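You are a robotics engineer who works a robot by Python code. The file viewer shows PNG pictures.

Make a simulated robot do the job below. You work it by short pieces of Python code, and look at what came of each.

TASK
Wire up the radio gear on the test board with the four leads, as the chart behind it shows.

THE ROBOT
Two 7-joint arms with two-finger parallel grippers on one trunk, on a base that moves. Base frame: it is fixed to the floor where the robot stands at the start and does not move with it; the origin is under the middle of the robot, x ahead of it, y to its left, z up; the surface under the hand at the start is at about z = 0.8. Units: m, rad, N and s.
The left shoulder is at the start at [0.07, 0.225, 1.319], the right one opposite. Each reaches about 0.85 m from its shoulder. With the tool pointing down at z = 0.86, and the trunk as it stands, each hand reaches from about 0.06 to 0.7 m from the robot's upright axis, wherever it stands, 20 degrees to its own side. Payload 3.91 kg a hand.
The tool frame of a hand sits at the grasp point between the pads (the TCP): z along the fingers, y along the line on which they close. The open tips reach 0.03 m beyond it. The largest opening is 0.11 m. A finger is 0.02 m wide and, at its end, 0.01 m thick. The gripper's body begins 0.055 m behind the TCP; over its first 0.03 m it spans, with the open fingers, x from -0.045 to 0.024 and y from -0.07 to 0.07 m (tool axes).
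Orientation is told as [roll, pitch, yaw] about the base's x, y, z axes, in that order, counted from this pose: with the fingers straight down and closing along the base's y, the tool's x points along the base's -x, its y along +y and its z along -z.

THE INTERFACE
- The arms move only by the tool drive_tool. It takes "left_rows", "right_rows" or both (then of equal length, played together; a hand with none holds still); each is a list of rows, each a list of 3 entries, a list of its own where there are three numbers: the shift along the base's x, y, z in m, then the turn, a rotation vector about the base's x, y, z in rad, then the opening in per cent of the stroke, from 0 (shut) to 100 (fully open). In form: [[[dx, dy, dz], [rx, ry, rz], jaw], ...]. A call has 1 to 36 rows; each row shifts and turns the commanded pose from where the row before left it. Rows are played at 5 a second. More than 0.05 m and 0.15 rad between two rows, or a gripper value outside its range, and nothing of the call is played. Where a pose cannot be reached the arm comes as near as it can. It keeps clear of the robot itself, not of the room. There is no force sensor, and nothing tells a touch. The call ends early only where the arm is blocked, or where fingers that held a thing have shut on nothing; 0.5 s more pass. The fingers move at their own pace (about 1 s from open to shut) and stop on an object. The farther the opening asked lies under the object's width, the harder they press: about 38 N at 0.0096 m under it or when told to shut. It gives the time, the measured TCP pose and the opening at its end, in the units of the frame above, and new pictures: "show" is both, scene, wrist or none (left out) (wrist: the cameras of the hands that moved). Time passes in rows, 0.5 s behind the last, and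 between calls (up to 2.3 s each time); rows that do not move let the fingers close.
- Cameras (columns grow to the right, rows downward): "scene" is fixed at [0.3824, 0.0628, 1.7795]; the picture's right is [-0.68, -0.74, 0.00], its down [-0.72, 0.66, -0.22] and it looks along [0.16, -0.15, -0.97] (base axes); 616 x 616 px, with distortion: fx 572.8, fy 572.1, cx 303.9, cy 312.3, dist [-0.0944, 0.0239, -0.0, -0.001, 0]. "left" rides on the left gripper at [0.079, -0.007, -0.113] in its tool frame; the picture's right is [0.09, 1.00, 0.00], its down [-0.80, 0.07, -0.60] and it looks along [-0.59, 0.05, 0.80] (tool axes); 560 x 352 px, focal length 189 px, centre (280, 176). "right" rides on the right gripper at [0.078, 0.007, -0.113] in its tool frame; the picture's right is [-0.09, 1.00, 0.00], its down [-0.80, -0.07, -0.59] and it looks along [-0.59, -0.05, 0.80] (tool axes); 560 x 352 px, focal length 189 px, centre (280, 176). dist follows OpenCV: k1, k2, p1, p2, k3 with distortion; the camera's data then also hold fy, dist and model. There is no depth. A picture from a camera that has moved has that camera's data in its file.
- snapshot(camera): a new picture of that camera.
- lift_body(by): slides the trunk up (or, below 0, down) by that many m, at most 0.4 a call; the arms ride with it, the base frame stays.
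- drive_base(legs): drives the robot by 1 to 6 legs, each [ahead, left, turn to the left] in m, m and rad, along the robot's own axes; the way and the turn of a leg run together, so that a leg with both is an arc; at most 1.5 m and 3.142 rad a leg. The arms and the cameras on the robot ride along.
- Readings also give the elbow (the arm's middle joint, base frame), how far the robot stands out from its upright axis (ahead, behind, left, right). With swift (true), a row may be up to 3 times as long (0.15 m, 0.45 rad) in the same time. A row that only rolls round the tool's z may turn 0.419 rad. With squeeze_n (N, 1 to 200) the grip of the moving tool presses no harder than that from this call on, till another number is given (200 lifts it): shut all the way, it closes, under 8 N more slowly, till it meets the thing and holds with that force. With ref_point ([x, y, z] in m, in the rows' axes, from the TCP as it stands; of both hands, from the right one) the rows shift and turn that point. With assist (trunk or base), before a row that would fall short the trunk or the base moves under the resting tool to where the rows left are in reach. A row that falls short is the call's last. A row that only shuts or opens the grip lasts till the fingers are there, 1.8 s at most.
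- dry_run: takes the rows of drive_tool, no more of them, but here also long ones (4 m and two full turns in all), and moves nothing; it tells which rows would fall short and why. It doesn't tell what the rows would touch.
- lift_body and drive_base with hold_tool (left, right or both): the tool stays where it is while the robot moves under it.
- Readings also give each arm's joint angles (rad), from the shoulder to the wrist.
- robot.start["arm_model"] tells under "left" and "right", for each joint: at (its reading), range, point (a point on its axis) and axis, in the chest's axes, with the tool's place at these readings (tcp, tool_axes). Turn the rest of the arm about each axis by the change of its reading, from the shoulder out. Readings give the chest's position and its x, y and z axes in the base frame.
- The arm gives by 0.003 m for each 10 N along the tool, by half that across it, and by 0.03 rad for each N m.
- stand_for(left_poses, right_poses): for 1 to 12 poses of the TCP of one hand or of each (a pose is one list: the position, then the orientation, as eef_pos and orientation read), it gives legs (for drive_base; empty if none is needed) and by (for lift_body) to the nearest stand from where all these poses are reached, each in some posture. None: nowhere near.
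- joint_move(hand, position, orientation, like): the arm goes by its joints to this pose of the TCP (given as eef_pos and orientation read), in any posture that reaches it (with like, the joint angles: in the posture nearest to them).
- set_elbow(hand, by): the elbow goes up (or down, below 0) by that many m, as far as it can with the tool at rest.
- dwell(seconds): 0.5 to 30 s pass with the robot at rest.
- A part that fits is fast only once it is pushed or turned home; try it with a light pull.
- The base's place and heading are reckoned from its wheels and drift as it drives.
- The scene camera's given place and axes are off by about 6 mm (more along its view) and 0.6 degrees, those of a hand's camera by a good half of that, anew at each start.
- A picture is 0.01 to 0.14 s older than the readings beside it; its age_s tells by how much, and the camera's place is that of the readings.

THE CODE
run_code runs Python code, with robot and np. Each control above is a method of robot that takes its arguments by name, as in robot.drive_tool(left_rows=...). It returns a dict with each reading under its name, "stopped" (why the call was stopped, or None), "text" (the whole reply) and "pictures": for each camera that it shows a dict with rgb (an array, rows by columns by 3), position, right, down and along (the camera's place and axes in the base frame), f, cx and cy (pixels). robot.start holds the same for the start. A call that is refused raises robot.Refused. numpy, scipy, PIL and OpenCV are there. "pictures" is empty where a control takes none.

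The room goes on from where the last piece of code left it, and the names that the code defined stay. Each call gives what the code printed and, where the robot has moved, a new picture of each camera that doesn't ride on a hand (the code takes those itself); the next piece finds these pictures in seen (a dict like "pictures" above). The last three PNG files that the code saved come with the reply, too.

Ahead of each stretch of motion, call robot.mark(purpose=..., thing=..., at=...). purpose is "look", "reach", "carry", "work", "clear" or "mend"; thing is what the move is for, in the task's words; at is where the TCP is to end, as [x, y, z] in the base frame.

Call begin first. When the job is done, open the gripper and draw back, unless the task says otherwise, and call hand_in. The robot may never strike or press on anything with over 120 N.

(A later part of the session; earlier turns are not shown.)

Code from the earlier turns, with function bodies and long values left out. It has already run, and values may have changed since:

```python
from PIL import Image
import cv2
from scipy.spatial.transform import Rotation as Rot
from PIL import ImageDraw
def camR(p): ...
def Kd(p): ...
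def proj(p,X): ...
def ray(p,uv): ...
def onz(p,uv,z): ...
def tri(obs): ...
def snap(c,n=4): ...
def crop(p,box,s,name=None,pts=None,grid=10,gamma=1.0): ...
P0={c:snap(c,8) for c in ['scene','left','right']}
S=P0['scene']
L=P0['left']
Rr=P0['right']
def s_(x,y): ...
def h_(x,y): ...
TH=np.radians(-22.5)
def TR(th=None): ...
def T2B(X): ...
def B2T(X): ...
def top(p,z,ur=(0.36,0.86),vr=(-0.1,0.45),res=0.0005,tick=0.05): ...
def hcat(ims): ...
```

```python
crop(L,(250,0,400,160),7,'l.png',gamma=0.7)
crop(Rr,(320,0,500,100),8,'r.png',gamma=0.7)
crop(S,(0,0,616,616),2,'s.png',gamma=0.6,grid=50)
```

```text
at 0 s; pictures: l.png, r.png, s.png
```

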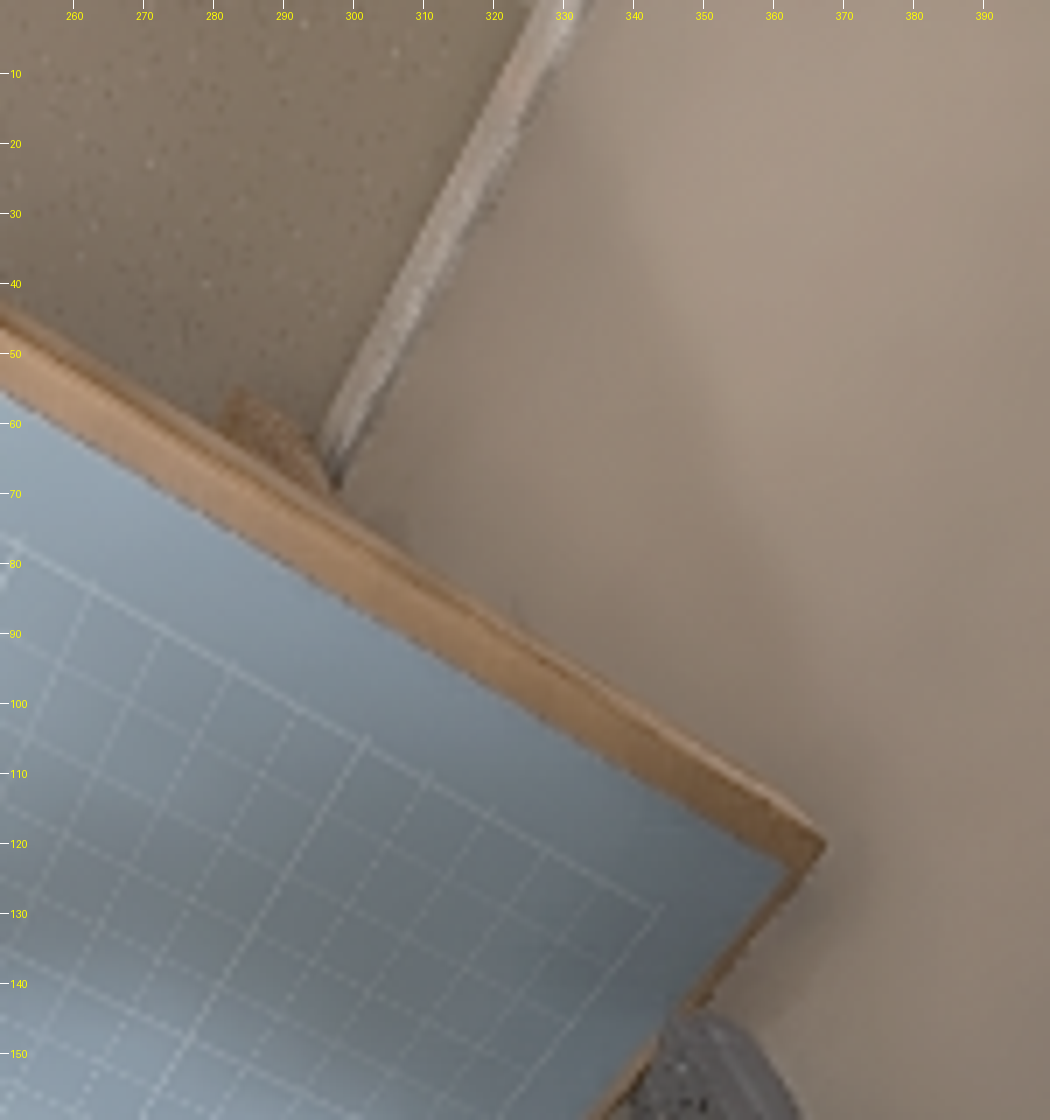

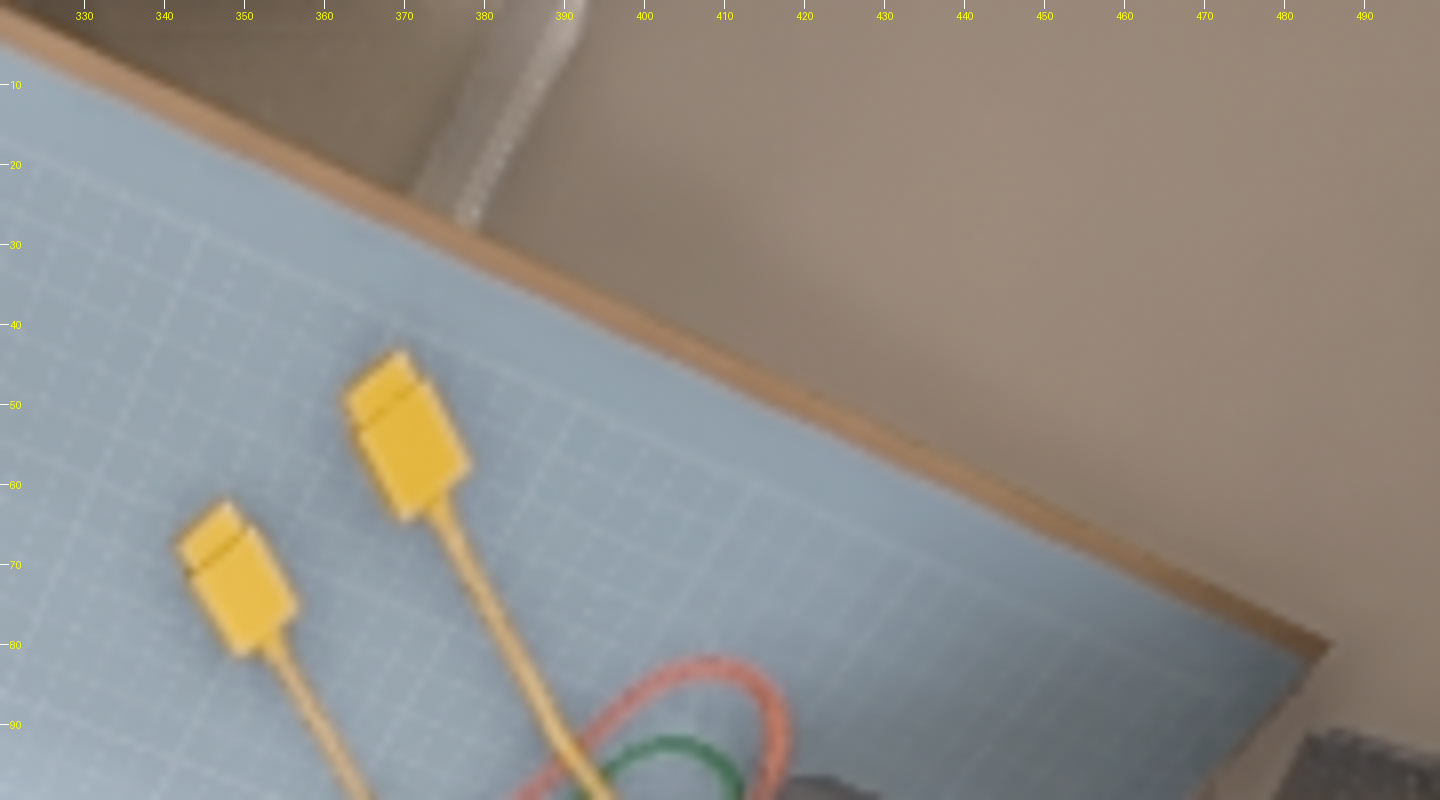

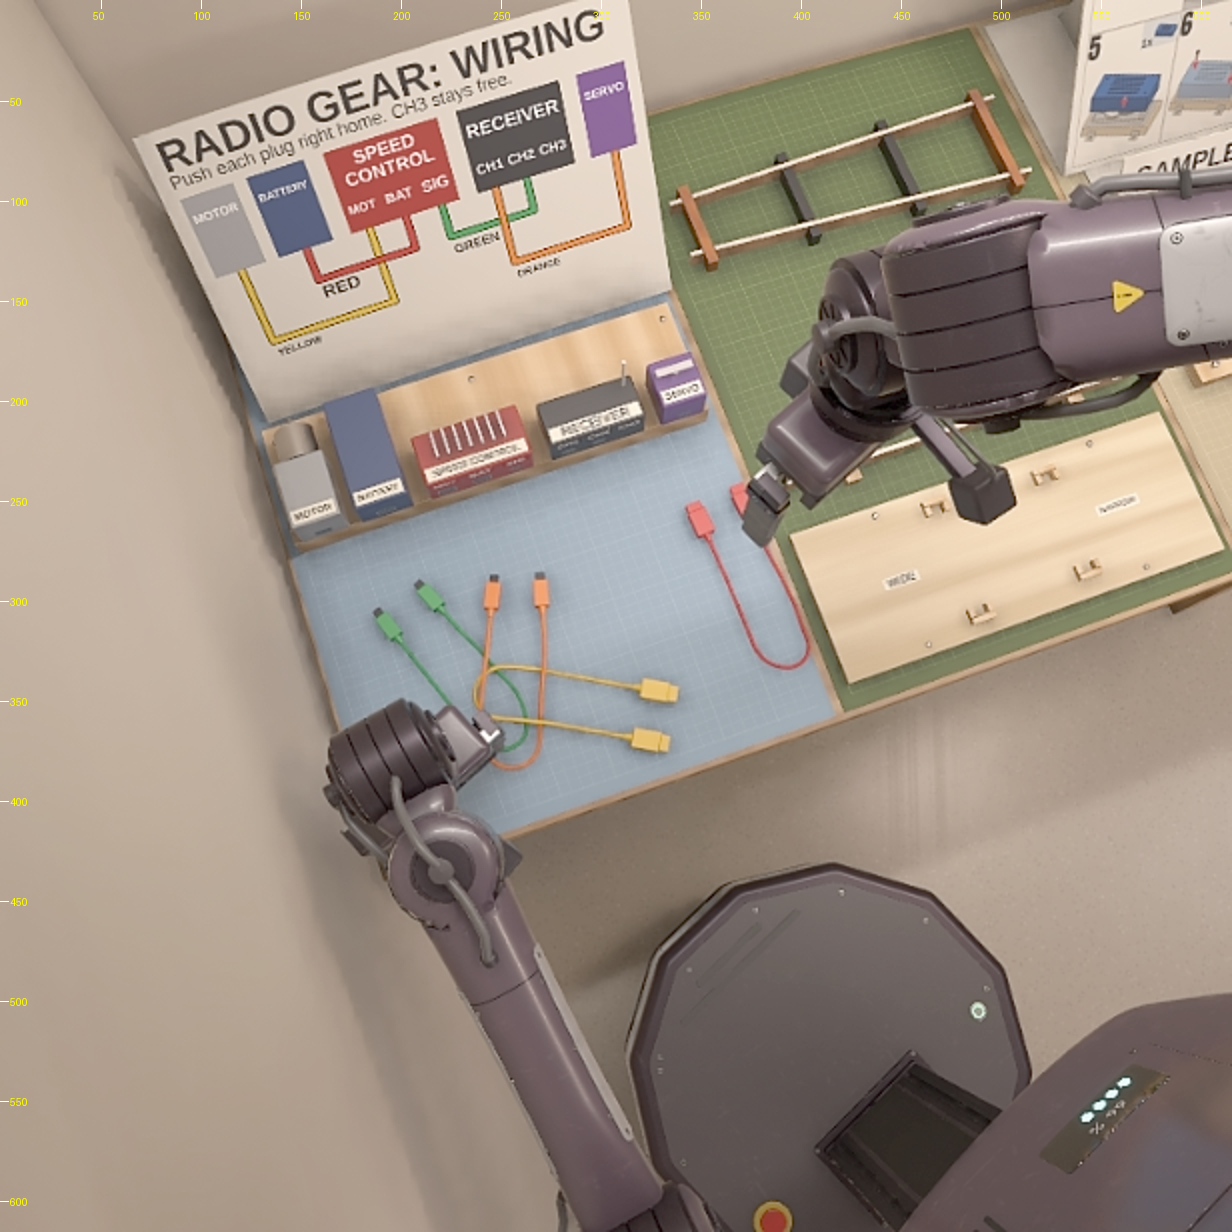

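```python
for z in [0,0.05,0.08,0.1,0.12,0.15]:
    print(z,'bottom',B2T(onz(L,[(325,0),(294.5,62)],z))[:,1],B2T(onz(Rr,[(381,0),(371,23)],z))[:,1],'top',B2T(onz(L,[(334,0),(299,68)],z))[:,1],B2T(onz(Rr,[(393,1),(379,28)],z))[:,1])
print('green back edge',B2T(onz(S,[(325,56),(489,13)],0.8)))
def onplane(p,uv,ax,val):
    v=B2T(ray(p,uv));o=B2T(p['position']);t=(val-o[ax])/v[:,ax];return o+v*t[:,None]
for u in (1.05,1.08,1.1): print(u,onplane(S,[(17,0),(55,68)],0,u))
print('leg',B2T(onz(L,[(283.5,55),(293,60)],0)))
print('chart top',onplane(S,[(67,69)],1,0.36))
def eul(o): 
    return Rot.from_euler('xyz',o).as_matrix()@np.diag([-1.,1,-1])
st=robot.start
RL=eul(st['left_orientation']);pL=np.array(st['left_eef_pos'])
def toolray(p,R,t,uv):
    return (p['position']-t)@R, ray(p,uv)@R
for nm,uv in [('rail',[h_(347,660),h_(1292,722),h_(430,563),h_(1235,620)]),('body',[h_(197,950),h_(1443,990)]),('screws',[h_(498,614),h_(660,624),h_(1036,646),h_(1184,655)])]:
    o,v=toolray(L,RL,pL,uv)
    for x in (0.015,0.02,0.024,0.03):
        print(nm,x,(o+v*((x-o[0])/v[:,0])[:,None]).round(4).tolist())
crop(S,(350,150,520,290),9,'s.png',gamma=0.6)
crop(Rr,(400,60,560,200),9,'r.png',gamma=0.6)
crop(S,(140,330,280,460),9,'l.png',gamma=0.6)
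```

```text
0 bottom [0.3645 0.3634] [0.3678 0.3711] top [0.3948 0.3931] [0.4246 0.4213]
0.05 bottom [0.3593 0.3583] [0.3507 0.3538] top [0.3881 0.3865] [0.4051 0.402 ]
0.08 bottom [0.3562 0.3553] [0.3404 0.3435] top [0.3841 0.3825] [0.3935 0.3904]
0.1 bottom [0.3542 0.3532] [0.3335 0.3366] top [0.3814 0.3799] [0.3857 0.3827]
0.12 bottom [0.3521 0.3512] [0.3267 0.3297] top [0.3787 0.3772] [0.3779 0.375 ]
0.15 bottom [0.349  0.3481] [0.3164 0.3193] top [0.3747 0.3733] [0.3663 0.3634]
green back edge [[ 1.0196 -0.0932  0.8   ]
 [ 1.0077 -0.4535  0.8   ]]
1.05 [[1.05   0.3813 1.1125]
 [1.05   0.3891 0.9577]]
1.08 [[1.08   0.3886 1.0847]
 [1.08   0.3968 0.9235]]
1.1 [[1.1    0.3935 1.0662]
 [1.1    0.4019 0.9007]]
leg [[0.4245 0.3078 0.    ]
 [0.4216 0.3538 0.    ]]
chart top [[0.9968 0.36   1.0079]]
rail 0.015 [[0.015, -0.0673, -0.0625], [0.015, 0.0614, -0.0644], [0.015, -0.0679, -0.0427], [0.015, 0.0647, -0.0442]]
rail 0.02 [[0.02, -0.0626, -0.0665], [0.02, 0.0559, -0.0681], [0.02, -0.0632, -0.0482], [0.02, 0.059, -0.0496]]
rail 0.024 [[0.024, -0.0588, -0.0696], [0.024, 0.0516, -0.0712], [0.024, -0.0594, -0.0526], [0.024, 0.0545, -0.0539]]
rail 0.03 [[0.03, -0.0532, -0.0744], [0.03, 0.0451, -0.0757], [0.03, -0.0536, -0.0592], [0.03, 0.0476, -0.0604]]
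body 0.015 [[0.015, -0.0585, -0.0944], [0.015, 0.0564, -0.0947]]
body 0.02 [[0.02, -0.0544, -0.0958], [0.02, 0.0514, -0.0961]]
body 0.024 [[0.024, -0.0512, -0.0969], [0.024, 0.0474, -0.0972]]
body 0.03 [[0.03, -0.0464, -0.0987], [0.03, 0.0413, -0.0989]]
screws 0.015 [[0.015, -0.0526, -0.0528], [0.015, -0.0291, -0.0529], [0.015, 0.0279, -0.0528], [0.015, 0.0514, -0.0529]]
screws 0.02 [[0.02, -0.049, -0.0575], [0.02, -0.0274, -0.0576], [0.02, 0.0251, -0.0575], [0.02, 0.0468, -0.0576]]
screws 0.024 [[0.024, -0.0462, -0.0613], [0.024, -0.0261, -0.0614], [0.024, 0.0229, -0.0613], [0.024, 0.0431, -0.0614]]
screws 0.03 [[0.03, -0.0419, -0.0669], [0.03, -0.024, -0.067], [0.03, 0.0195, -0.067], [0.03, 0.0375, -0.067]]
at 0 s; pictures: s.png, r.png, l.png
```

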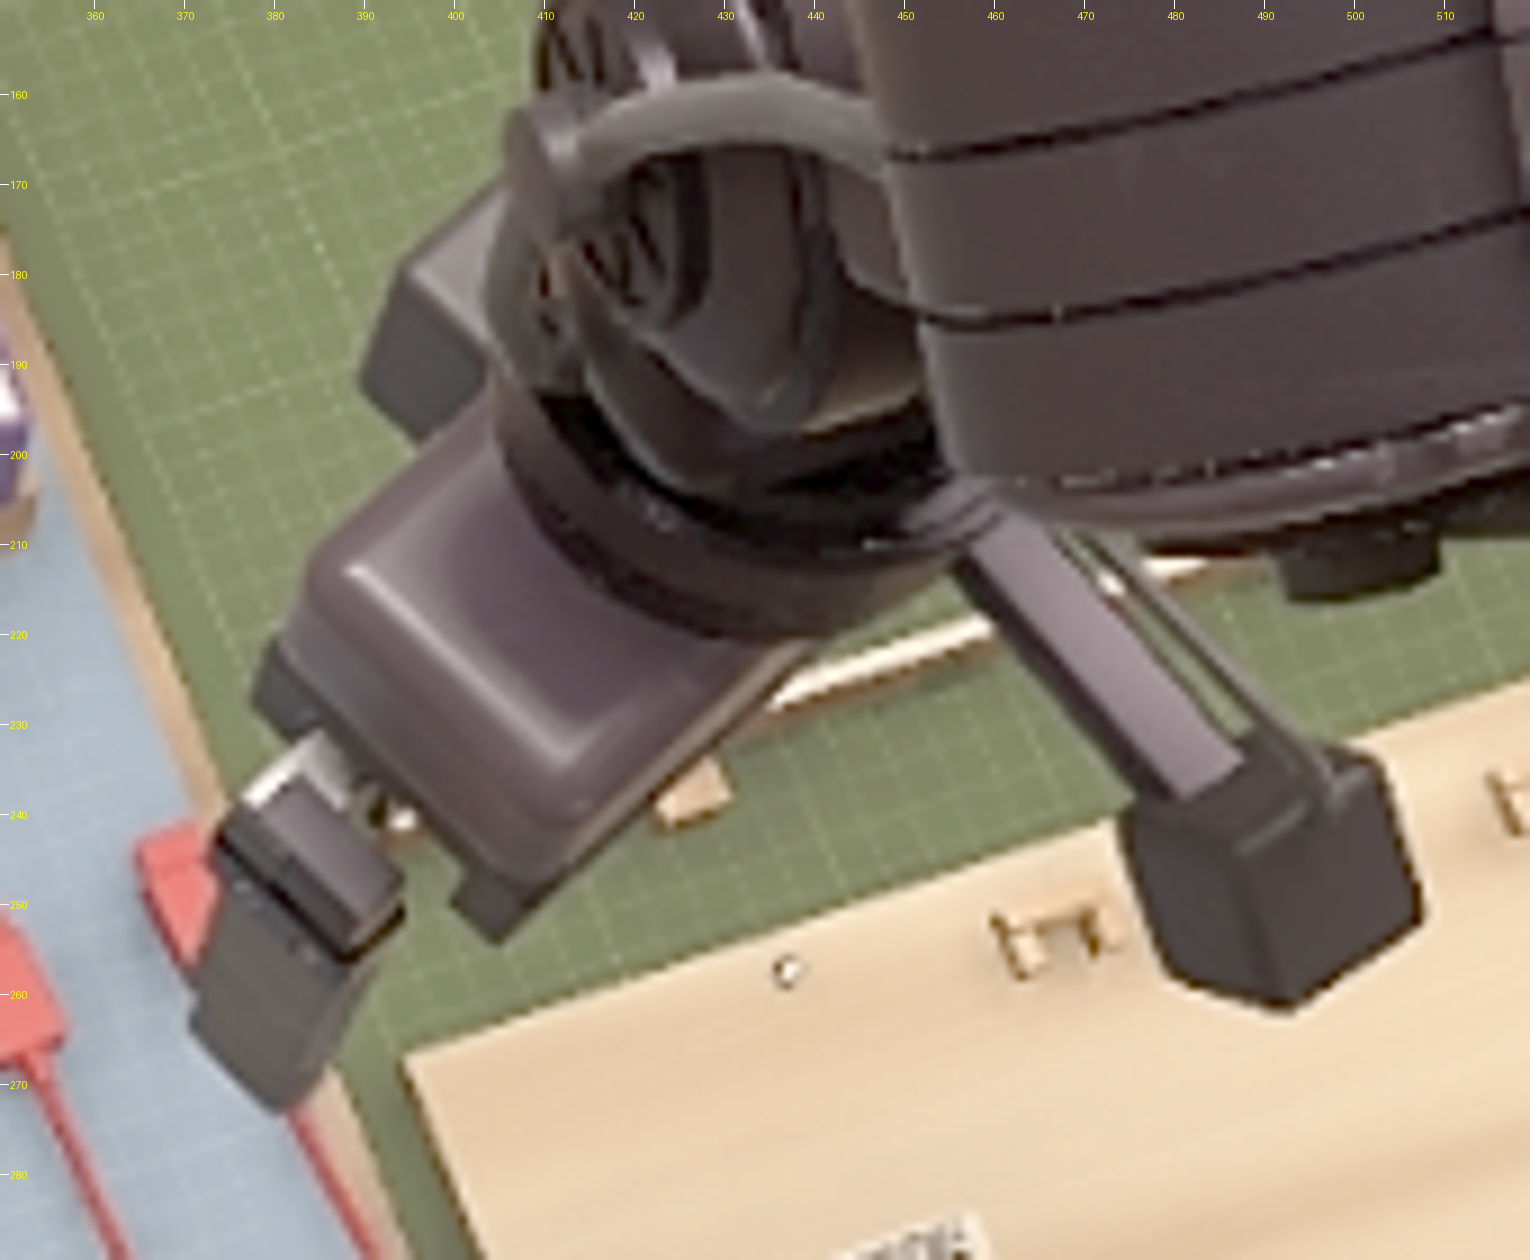

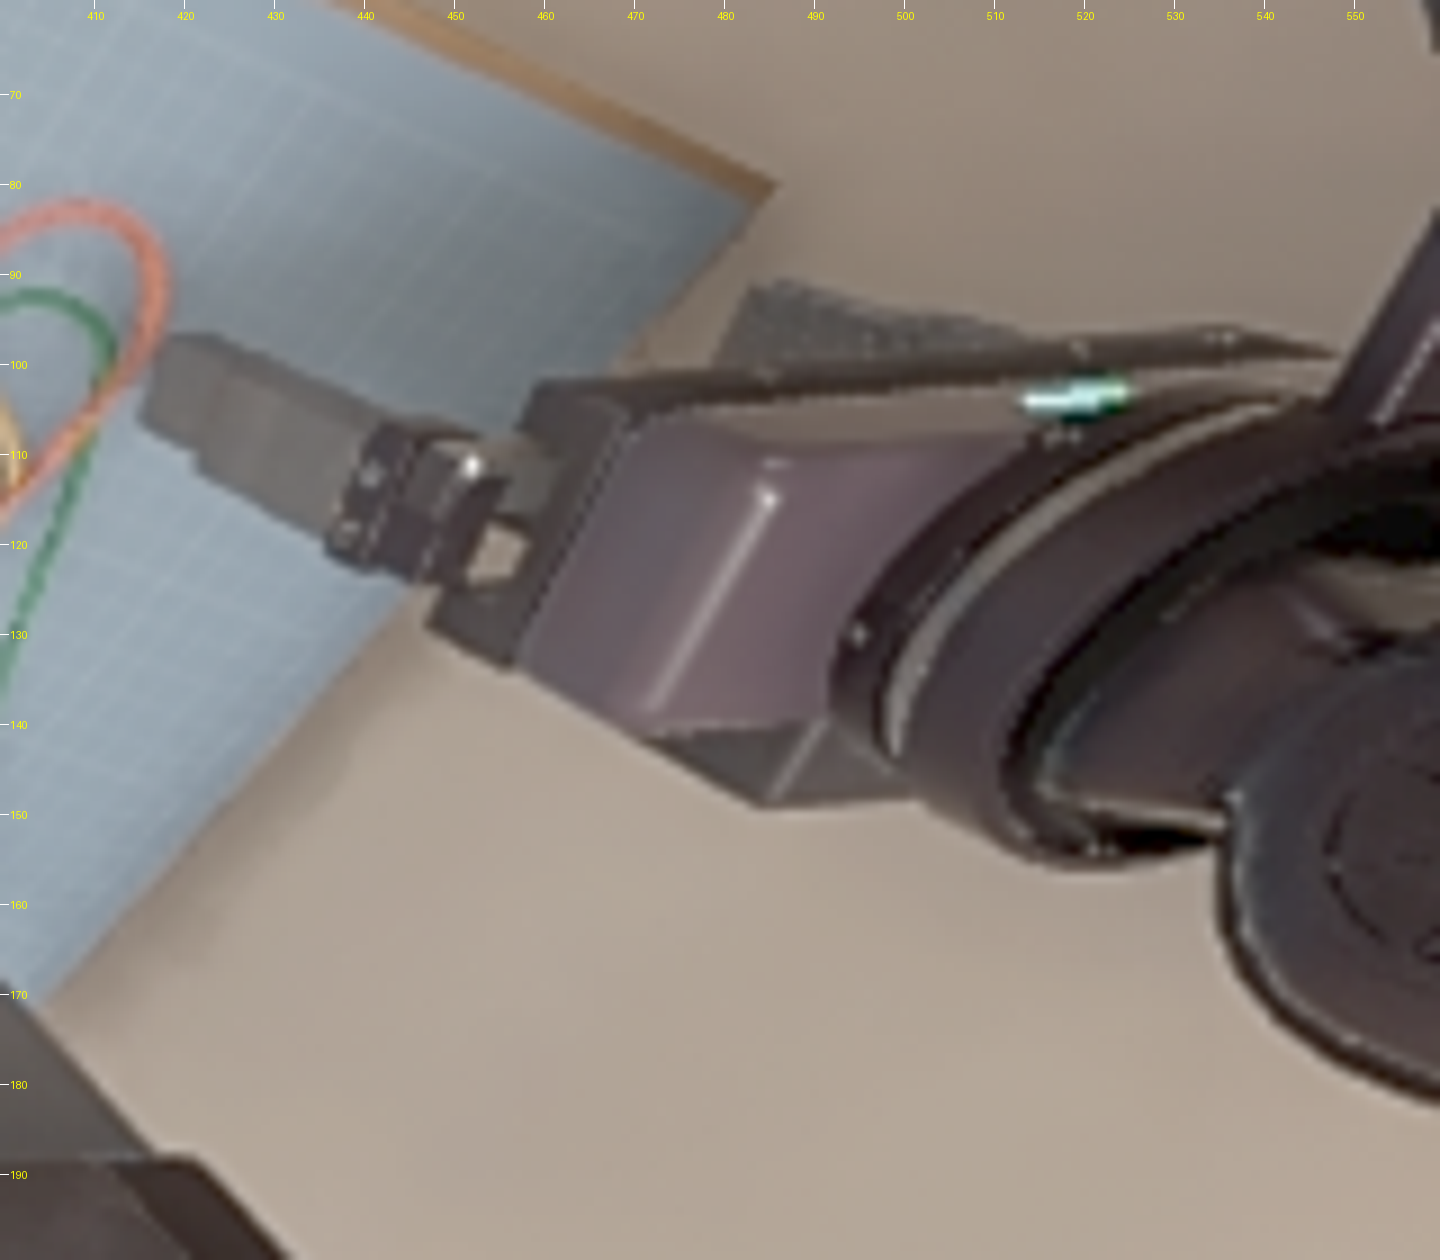

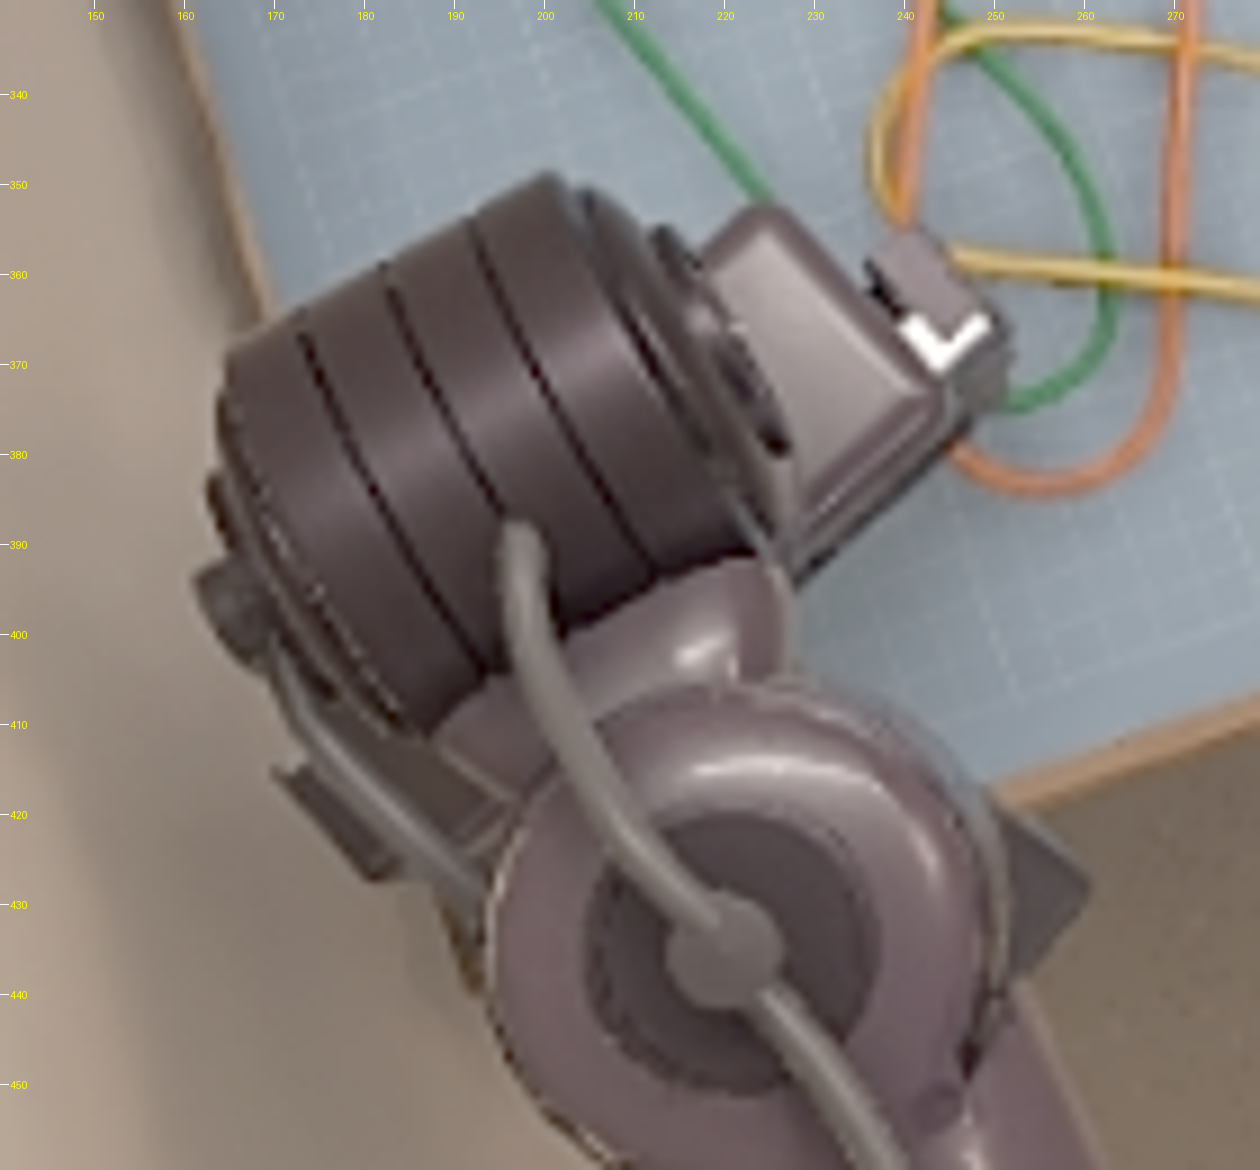

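```python
from scipy.optimize import least_squares
from scipy.ndimage import map_coordinates, gaussian_filter, gaussian_filter1d, binary_erosion
# camera in mat frame M: dict with R,t and intrinsics
def mk(p,R,t):
    q=dict(p); q['right'],q['down'],q['along']=R[:,0].copy(),R[:,1].copy(),R[:,2].copy(); q['position']=np.array(t,float)
    if q['cx']==280: q['cx']=279.5;q['cy']=175.5
    return q
def toM0(p): return mk(p,TR().T@camR(p),B2T(p['position']))
def pert(q,x): return mk(q,Rot.from_rotvec(x[:3]).as_matrix()@camR(q),q['position']+x[3:6])
def topM(q,z=0.8,ur=(0.36,0.86),vr=(-0.1,0.45),res=0.0005,tick=0.05):
    global TH
    t=TH;TH=0
    try: return top(q,z,ur,vr,res,tick)
    finally: TH=t
def matmask(rgb):
    a=gaussian_filter(rgb.astype(float),(0.6,0.6,0))
    r,g,b=a[...,0],a[...,1],a[...,2]
    m=(b>r*1.08)&(b<r*1.6)&(g>r*1.03)&(b>g*1.02)&(b<g*1.25)&(b>85)
    return binary_erosion(m,iterations=1)
def profiles(q,ur,vr):
    res=0.0002
    us=np.arange(*ur,res);vs=np.arange(*vr,res);U,V=np.meshgrid(us,vs,indexing='ij')
    m=proj(q,np.c_[U.ravel(),V.ravel(),np.full(U.size,0.8)])
    g=np.log(q['rgb'][...,:2].astype(float).mean(2)+1)
    I=map_coordinates(g,[m[:,1],m[:,0]],order=1).reshape(U.shape)
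    W=map_coordinates(matmask(q['rgb']).astype(float),[m[:,1],m[:,0]],order=0).reshape(U.shape)
    H=(I-gaussian_filter(I*W,15)/(gaussian_filter(W,15)+1e-6))*W
    return us,H.sum(1)/(W.sum(1)+20),vs,H.sum(0)/(W.sum(0)+20)
from scipy.signal import find_peaks
qL=toM0(L);qR=toM0(Rr);qS=toM0(S)
for q,ur,vr in [(qL,(0.40,0.46),(0.12,0.36)),(qL,(0.40,0.68),(0.12,0.17)),(qR,(0.39,0.68),(0.02,0.08)),(qR,(0.40,0.44),(-0.045,0.36))]:
    us,pu,vs,pv=profiles(q,ur,vr)
    x,y=(us,pu) if len(us)>len(vs) else (vs,pv)
    y=gaussian_filter1d(y,2);k=find_peaks(y,distance=25,height=0.001)[0]
    print([(round(x[i]*1000,1),int(y[i]*1000)) for i in k].__repr__().replace('np.float64',''))
```

```text
[((129.8), 15), ((139.4), 7), ((149.2), 36), ((159.0), 42), ((168.8), 22), ((178.6), 24), ((188.4), 21), ((198.0), 23), ((207.6), 38), ((217.4), 19), ((227.2), 21), ((237.0), 19), ((246.8), 20), ((256.2), 44), ((266.2), 25), ((275.8), 21), ((285.4), 23), ((295.2), 23), ((304.8), 43), ((314.8), 20), ((324.4), 11), ((334.2), 12), ((343.6), 15), ((353.2), 33)]
[((408.0), 40), ((417.6), 27), ((422.6), 1), ((427.6), 11), ((437.2), 21), ((446.6), 7), ((456.2), 32), ((466.6), 24), ((476.0), 18), ((486.0), 9), ((495.0), 6), ((504.8), 34), ((514.8), 12), ((525.0), 17), ((534.8), 18), ((544.4), 17), ((553.8), 29), ((563.4), 14), ((573.0), 13), ((583.4), 10), ((593.2), 14), ((602.8), 25), ((612.6), 13), ((622.2), 13), ((631.8), 13), ((641.6), 14), ((651.4), 20), ((661.6), 11), ((670.6), 13)]
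[((394.0), 1), ((402.0), 25), ((412.2), 13), ((422.0), 13), ((431.6), 13), ((441.6), 13), ((451.6), 17), ((462.2), 13), ((472.0), 12), ((481.8), 9), ((491.6), 10), ((501.4), 20), ((511.4), 7), ((522.0), 10), ((531.8), 10), ((541.8), 10), ((551.4), 17), ((561.2), 9), ((571.0), 7), ((581.2), 7), ((591.8), 10), ((601.4), 13), ((611.0), 9), ((621.0), 7), ((630.8), 7), ((640.8), 9), ((650.8), 12), ((661.2), 9), ((670.4), 7)]
[((-30.6), 2), ((-23.6), 11), ((-13.4), 11), ((-3.6), 11), ((6.2), 22), ((16.6), 12), ((26.2), 11), ((36.6), 11), ((46.2), 11), ((56.2), 21), ((66.4), 11), ((76.2), 11), ((86.4), 12), ((96.0), 10), ((105.8), 12), ((116.6), 6), ((126.6), 6), ((136.6), 7), ((146.2), 6), ((156.2), 19), ((166.0), 9), ((176.4), 10), ((186.2), 8), ((196.4), 8), ((206.4), 13), ((216.4), 7), ((226.2), 8), ((235.8), 7), ((246.8), 8), ((256.6), 14), ((266.4), 7), ((276.2), 8), ((285.8), 5), ((297.0), 6), ((306.6), 8), ((317.0), 1)]
at 0 s; pictures: none, as the robot has not moved
```

```python
U0,V0=0.40,0.355
def gridobs(q,win=0.004,seg=0.02,g=None,mask=None):
    if g is None: g=np.log(q['rgb'][...,:2].astype(float).mean(2)+1)
    if mask is None: mask=matmask(q['rgb']).astype(float)
    C=[];A=[]
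    for i in range(0,28):
        for v in np.arange(V0-seg/2,-0.025+seg/2-1e-6,-seg): C.append((U0+i*.01,v));A.append(0)
    for j in range(0,39):
        for u in np.arange(U0+seg/2,0.675-seg/2,seg): C.append((u,V0-j*.01));A.append(1)
    C=np.array(C);A=np.array(A);N=np.eye(2)[A];T=np.eye(2)[1-A]
    s=np.linspace(-0.0045,0.0045,37);t=np.linspace(-seg/2,seg/2,24)
    X=C[:,None,None,:]+N[:,None,None,:]*s[None,:,None,None]+T[:,None,None,:]*t[None,None,:,None]
    sh=X.shape[:3];m=proj(q,np.c_[X.reshape(-1,2),np.full(np.prod(sh),0.8)])
    I=map_coordinates(g,[m[:,1],m[:,0]],order=1).reshape(sh)
    W=map_coordinates(mask,[m[:,1],m[:,0]],order=0).reshape(sh).min(1)
    out=[]
    for k in np.where(W.sum(1)>=14)[0]:
        y=(I[k]*W[k]).sum(1)/W[k].sum(); tm=(t*W[k]).sum()/W[k].sum()
        y=y-np.linspace(y[:4].mean(),y[-4:].mean(),len(y)); y=gaussian_filter1d(y,2,mode='nearest')
        i=np.argmax(np.where(abs(s)<=win,y,-1))
        if i<2 or i>len(s)-3 or y[i]<y[i-1] or y[i]<y[i+1]: continue
        h=y[i]-max(y[max(0,i-9)],y[min(len(s)-1,i+9)])
        if h<0.005 or h>0.12: continue
        d=s[i]+0.5*(y[i-1]-y[i+1])/(y[i-1]-2*y[i]+y[i+1])*(s[1]-s[0])
        P_=C[k]+N[k]*d+T[k]*tm
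        out.append((P_[0],P_[1],A[k],C[k][A[k]],h))
    out=np.array(out);P3=np.c_[out[:,:2],np.full(len(out),.8)]
    uv=proj(q,P3);a=out[:,2].astype(int)
    dn=proj(q,P3+np.eye(3)[a]*1e-3)-uv;dt=proj(q,P3+np.eye(3)[1-a]*1e-3)-uv
    sc=abs(dn[:,0]*dt[:,1]-dn[:,1]*dt[:,0])/np.linalg.norm(dt,axis=1)*1e3
    ok=sc>330
    return uv[ok],a[ok],out[ok,3],sc[ok]
def gridres(q,o):
    uv,a,c,sc=o; X=onz(q,uv,0.8); return (X[np.arange(len(a)),a]-c)*sc
def gridscore(q,g,mask):
    t=np.arange(0,0.38,0.003);P=[];w=[]
    for i in range(28): P.append(np.c_[np.full(len(t),U0+i*.01),V0-t]);w+= [2.5 if i%5==0 else 1]*len(t)
    t=np.arange(0,0.27,0.003)
    for j in range(39): P.append(np.c_[U0+t,np.full(len(t),V0-j*.01)]);w+= [2.5 if j%5==0 else 1]*len(t)
    P=np.vstack(P);m=proj(q,np.c_[P,np.full(len(P),.8)])
    return (map_coordinates(g*mask,[m[:,1],m[:,0]],order=1)*np.array(w)).sum()
def gridfit(q,wins=(0.004,0.003,0.0015,0.001),verbose=True):
    g=np.log(q['rgb'][...,:2].astype(float).mean(2)+1);mask=matmask(q['rgb']).astype(float);q0=q
    for w in wins:
        o=gridobs(q,w,g=g,mask=mask)
        r=least_squares(lambda x:np.r_[gridres(pert(q,x),o),x[:3]/0.1,x[3:]/0.05],np.zeros(6),loss='soft_l1',f_scale=0.15,x_scale=1e-3)
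        q=pert(q,r.x)
    e=gridres(q,o);sd=1.48*np.median(abs(e))
    cov=np.linalg.inv(r.jac.T@r.jac)*sd**2
    q['obs']=o;q['cov']=cov
    if verbose: print('n',len(e),'sd px %.3f'%sd,'inl %.2f'%(abs(e)<0.4).mean(),'dpos mm',(q['position']-q0['position'])*1e3,'drot deg',np.degrees(Rot.from_matrix(camR(q)@camR(q0).T).as_rotvec()),'sig mm',np.sqrt(np.diag(cov))[3:]*1e3)
    return q
qL=gridfit(pert(toM0(L),np.array([0,0,0,-0.009,-0.001,0.0048])))
qR=gridfit(pert(toM0(Rr),np.array([0,0,0,-0.002,-0.001,0.0])))
for ur,vr in [((0.39,0.69),(0.03,0.08)),((0.64,0.68),(-0.03,0.37))]:
    us,pu,vs,pv=profiles(toM0(S),ur,vr)
    x,y=(us,pu) if len(us)>len(vs) else (vs,pv)
    y=gaussian_filter1d(y,2);k=find_peaks(y,distance=25,height=0.001)[0]
    print([(round(x[i]*1000,1),int(y[i]*1000)) for i in k].__repr__().replace('np.float64',''))
for q,p in((qL,L),(qR,Rr)):
    print(q['position'],toM0(p)['position'],np.degrees(Rot.from_matrix(camR(q)@camR(toM0(p)).T).as_rotvec()))
for z in [0,0.05,0.08,0.1,0.12,0.15]:
    print(z,'bottom',(onz(qL,[(325,0),(294.5,62)],z))[:,1],(onz(qR,[(381,0),(371,23)],z))[:,1],'top',(onz(qL,[(334,0),(299,68)],z))[:,1],(onz(qR,[(393,1),(379,28)],z))[:,1])
```

```text
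n 362 sd px 0.167 inl 0.96 dpos mm [-1.2795 -1.1519  0.2564] drot deg [0.0333 0.0902 0.8673] sig mm [0.0768 0.0961 0.0742]
n 564 sd px 0.135 inl 0.99 dpos mm [-0.1435  1.9735  1.611 ] drot deg [-0.2647 -0.31    1.1735] sig mm [0.3602 0.243  0.2016]
[((401.4), 1), ((412.2), 20), ((422.2), 9), ((432.0), 12), ((441.6), 13), ((451.4), 11), ((461.4), 16), ((471.8), 11), ((481.6), 10), ((491.4), 9), ((501.0), 9), ((510.8), 21), ((520.6), 8), ((531.4), 11), ((541.2), 11), ((550.8), 11), ((560.4), 18), ((570.0), 10), ((579.8), 8), ((590.8), 5), ((600.6), 11), ((610.2), 16), ((620.0), 11), ((629.6), 9), ((639.4), 9), ((649.6), 10), ((659.4), 16), ((669.8), 11), ((679.6), 14)]
[((-26.6), 1), ((-20.8), 2), ((-14.6), 9), ((-4.6), 9), ((5.2), 10), ((15.0), 19), ((25.2), 9), ((34.6), 12), ((45.0), 10), ((54.6), 9), ((64.4), 18), ((74.4), 11), ((84.2), 12), ((94.4), 8), ((103.8), 8), ((113.8), 19), ((124.2), 11), ((133.8), 8), ((143.6), 11), ((153.4), 11), ((163.4), 22), ((173.2), 10), ((183.4), 10), ((193.0), 12), ((203.0), 10), ((212.8), 20), ((222.6), 9), ((232.8), 10), ((242.4), 13), ((253.0), 9), ((262.4), 22), ((272.4), 12), ((282.4), 11), ((292.0), 11), ((302.2), 9), ((311.8), 24), ((322.2), 12), ((331.8), 14), ((342.0), 15), ((351.6), 11), ((361.4), 28)]
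[0.3638 0.2618 0.9808] [0.3741 0.2639 0.9757] [0.0333 0.0902 0.8673]
[ 0.4445 -0.0501  1.2251] [ 0.4466 -0.0511  1.2235] [-0.2647 -0.31    1.1735]
0 bottom [0.3632 0.3661] [0.3601 0.3656] top [0.3935 0.3962] [0.4165 0.4159]
0.05 bottom [0.3581 0.3608] [0.3434 0.3486] top [0.3868 0.3893] [0.3975 0.3969]
0.08 bottom [0.355  0.3576] [0.3333 0.3385] top [0.3828 0.3852] [0.386  0.3855]
0.1 bottom [0.3529 0.3554] [0.3266 0.3317] top [0.3801 0.3825] [0.3784 0.3779]
0.12 bottom [0.3508 0.3533] [0.3199 0.3249] top [0.3774 0.3797] [0.3708 0.3703]
0.15 bottom [0.3477 0.3501] [0.3099 0.3147] top [0.3734 0.3756] [0.3594 0.3589]
at 0 s; pictures: none, as the robot has not moved
```

```python
qS=toM0(S)
# coarse start from the major lines
Rz=Rot.from_euler('z',np.radians(0.7)).as_matrix();c0=np.array([0.6594,0.0644,0.8])
qS=mk(qS,Rz@camR(qS),Rz@(qS['position']-c0)+np.array([0.65,0.055,0.808]))
qS=gridfit(qS);print(qS['position'])
print('board foot',onz(qL,[(0,197.5),(60,214),(116,229.3)],0.8))
UF=0.68
def front(q,u,vr=(-0.06,0.39),zr=(0.79,0.90),res=0.00025,tick=0.01,gamma=0.7):
    zs=np.arange(zr[1],zr[0],-res); vs=np.arange(vr[1],vr[0],-res)
    Z,V=np.meshgrid(zs,vs,indexing='ij')
    m=proj(q,np.c_[np.full(Z.size,u),V.ravel(),Z.ravel()]).reshape(*Z.shape,2).astype(np.float32)
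    a=cv2.remap(q['rgb'],m[...,0],m[...,1],cv2.INTER_CUBIC)
    im=Image.fromarray((255*(a/255.)**gamma).astype(np.uint8));d=ImageDraw.Draw(im)
    for z in np.arange(np.ceil(zr[0]/tick)*tick,zr[1],tick):
        y=(zr[1]-z)/res; d.line([0,y,8,y],fill=(255,255,255)); d.text((10,y-5),'%d'%round(z*1e3),fill=(255,255,0))
    for v in np.arange(np.ceil(vr[0]/tick)*tick,vr[1],tick):
        x=(vr[1]-v)/res; d.line([x,0,x,8],fill=(255,255,255)); d.text((x-8,10),'%d'%round(v*1e3),fill=(255,255,0))
    return im
def vcat(ims):
    W=max(i.width for i in ims);H=sum(i.height for i in ims);o=Image.new('RGB',(W,H));y=0
    for i in ims:o.paste(i,(0,y));y+=i.height
    return o
vcat([front(q,0.682,res=0.0003) for q in (qS,qL,qR)]).save('s.png')
topM(qS,0.81,ur=(0.38,0.72),vr=(-0.08,0.40),res=0.0004).save('l.png')
print('edge',onz(qL,[(367.5,120),(350,143),(305,198)],0.798),onz(qR,[(486,80),(403,170)],0.798))
```

```text
n 668 sd px 0.154 inl 0.99 dpos mm [-2.2663  6.6136  2.3631] drot deg [-0.3448  0.1088  0.1225] sig mm [1.1505 0.9626 0.3883]
[0.3159 0.1975 1.7899]
board foot [[0.6826 0.0243 0.8   ]
 [0.6835 0.0883 0.8   ]
 [0.6841 0.1576 0.8   ]]
edge [[0.3809 0.37   0.798 ]
 [0.4085 0.3716 0.798 ]
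 [0.4982 0.3728 0.798 ]] [[0.3814 0.3696 0.798 ]
 [0.6193 0.3636 0.798 ]]
at 0 s; pictures: s.png, l.png
```

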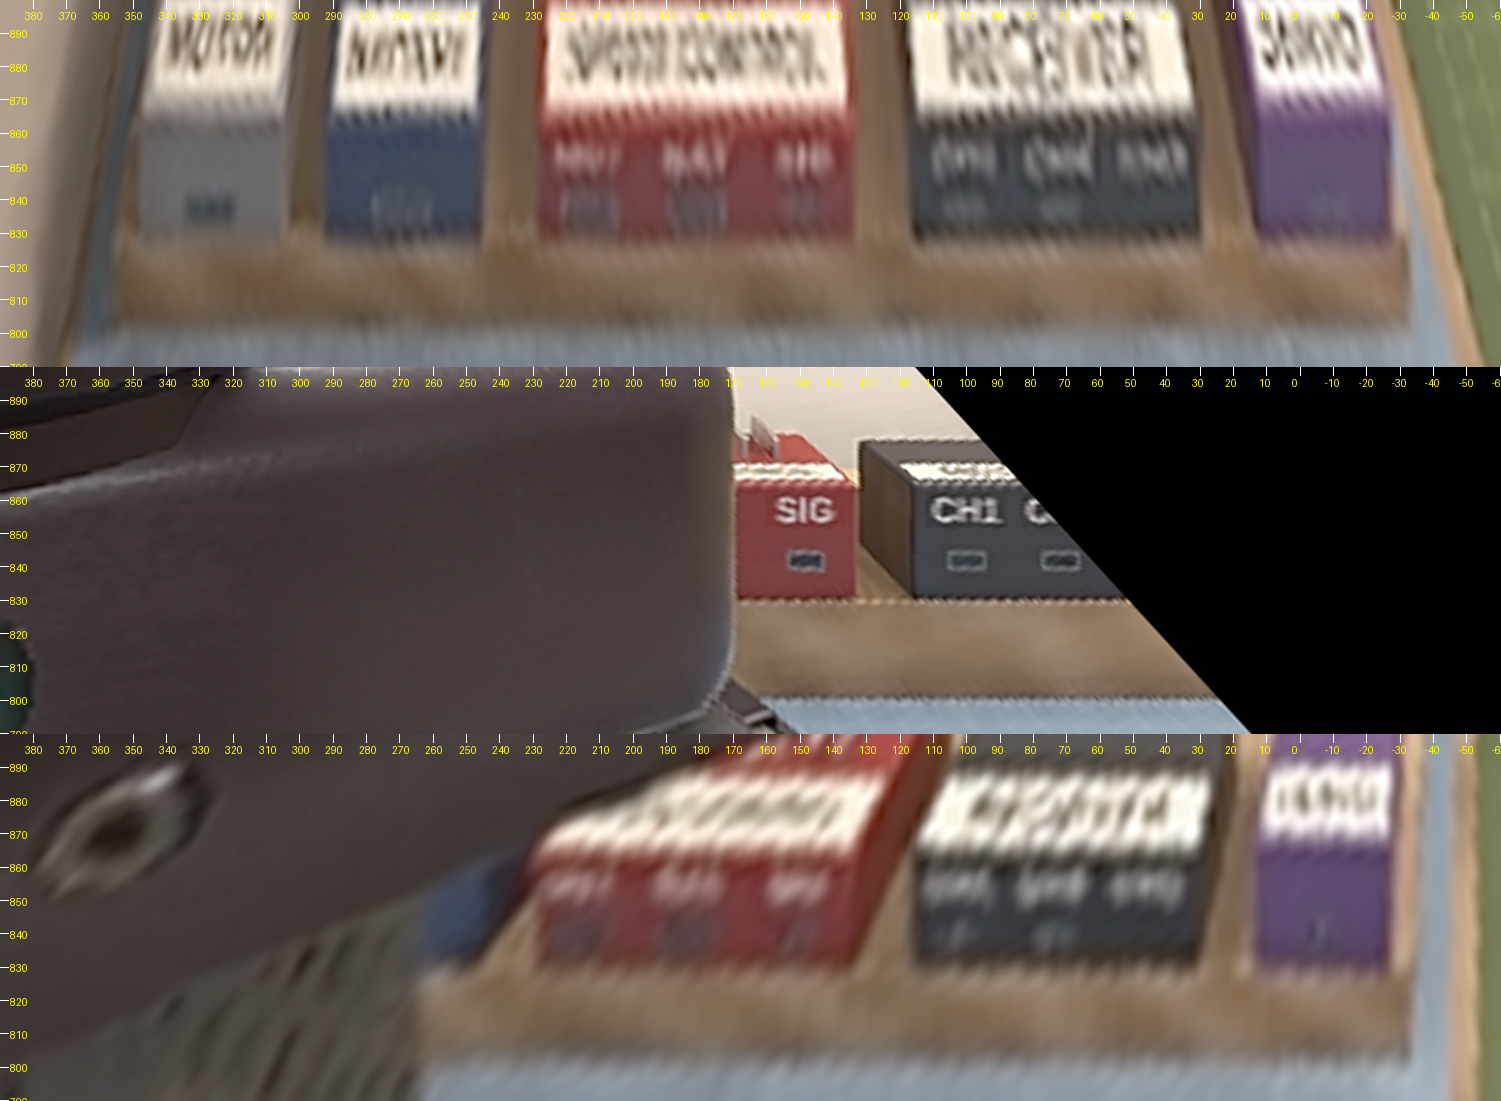

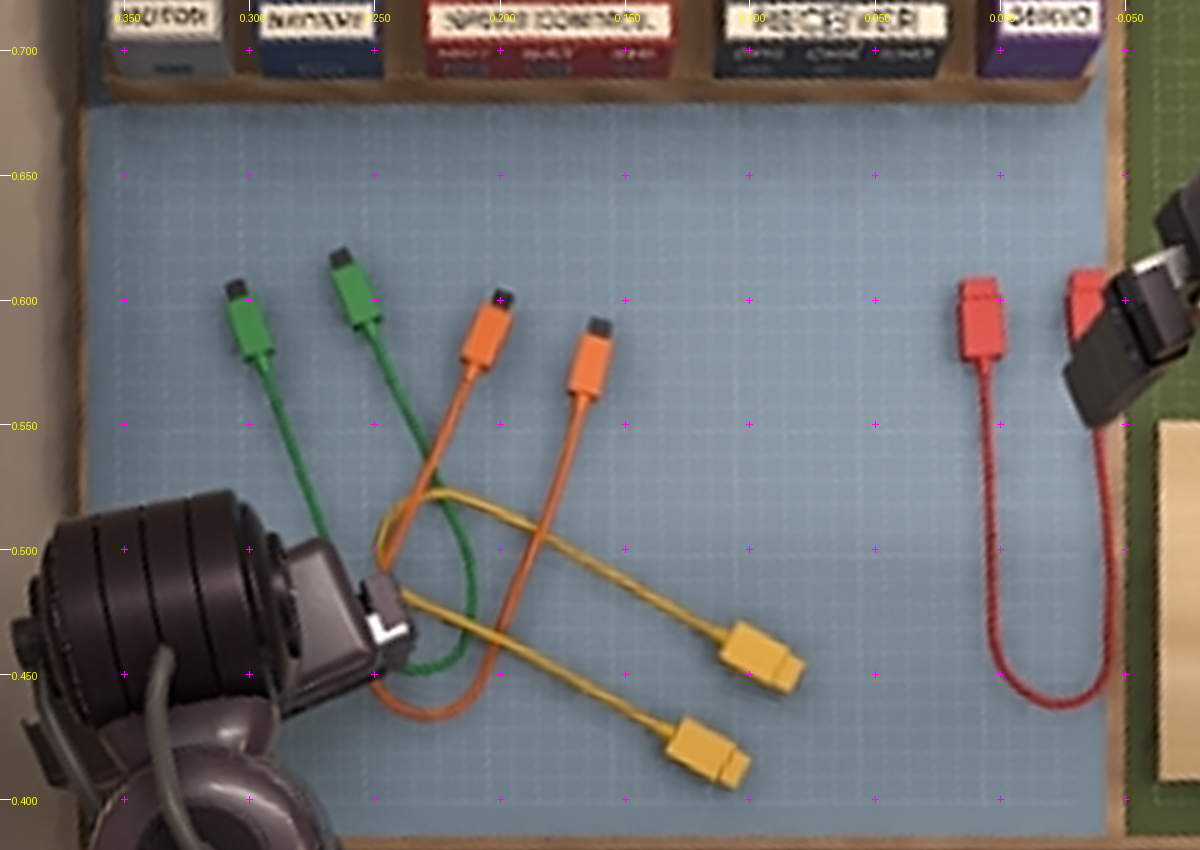

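```python
hcat([crop(L,(165,120,230,200),12,gamma=0.6),crop(L,(330,130,395,210),12,gamma=0.6)]).save('l.png')
crop(L,(0,0,100,90),14,'s.png')
r=robot.snapshot(camera='left');print(r['text'])
```

```text
taken
at 0 s; pictures: l.png, s.png
```

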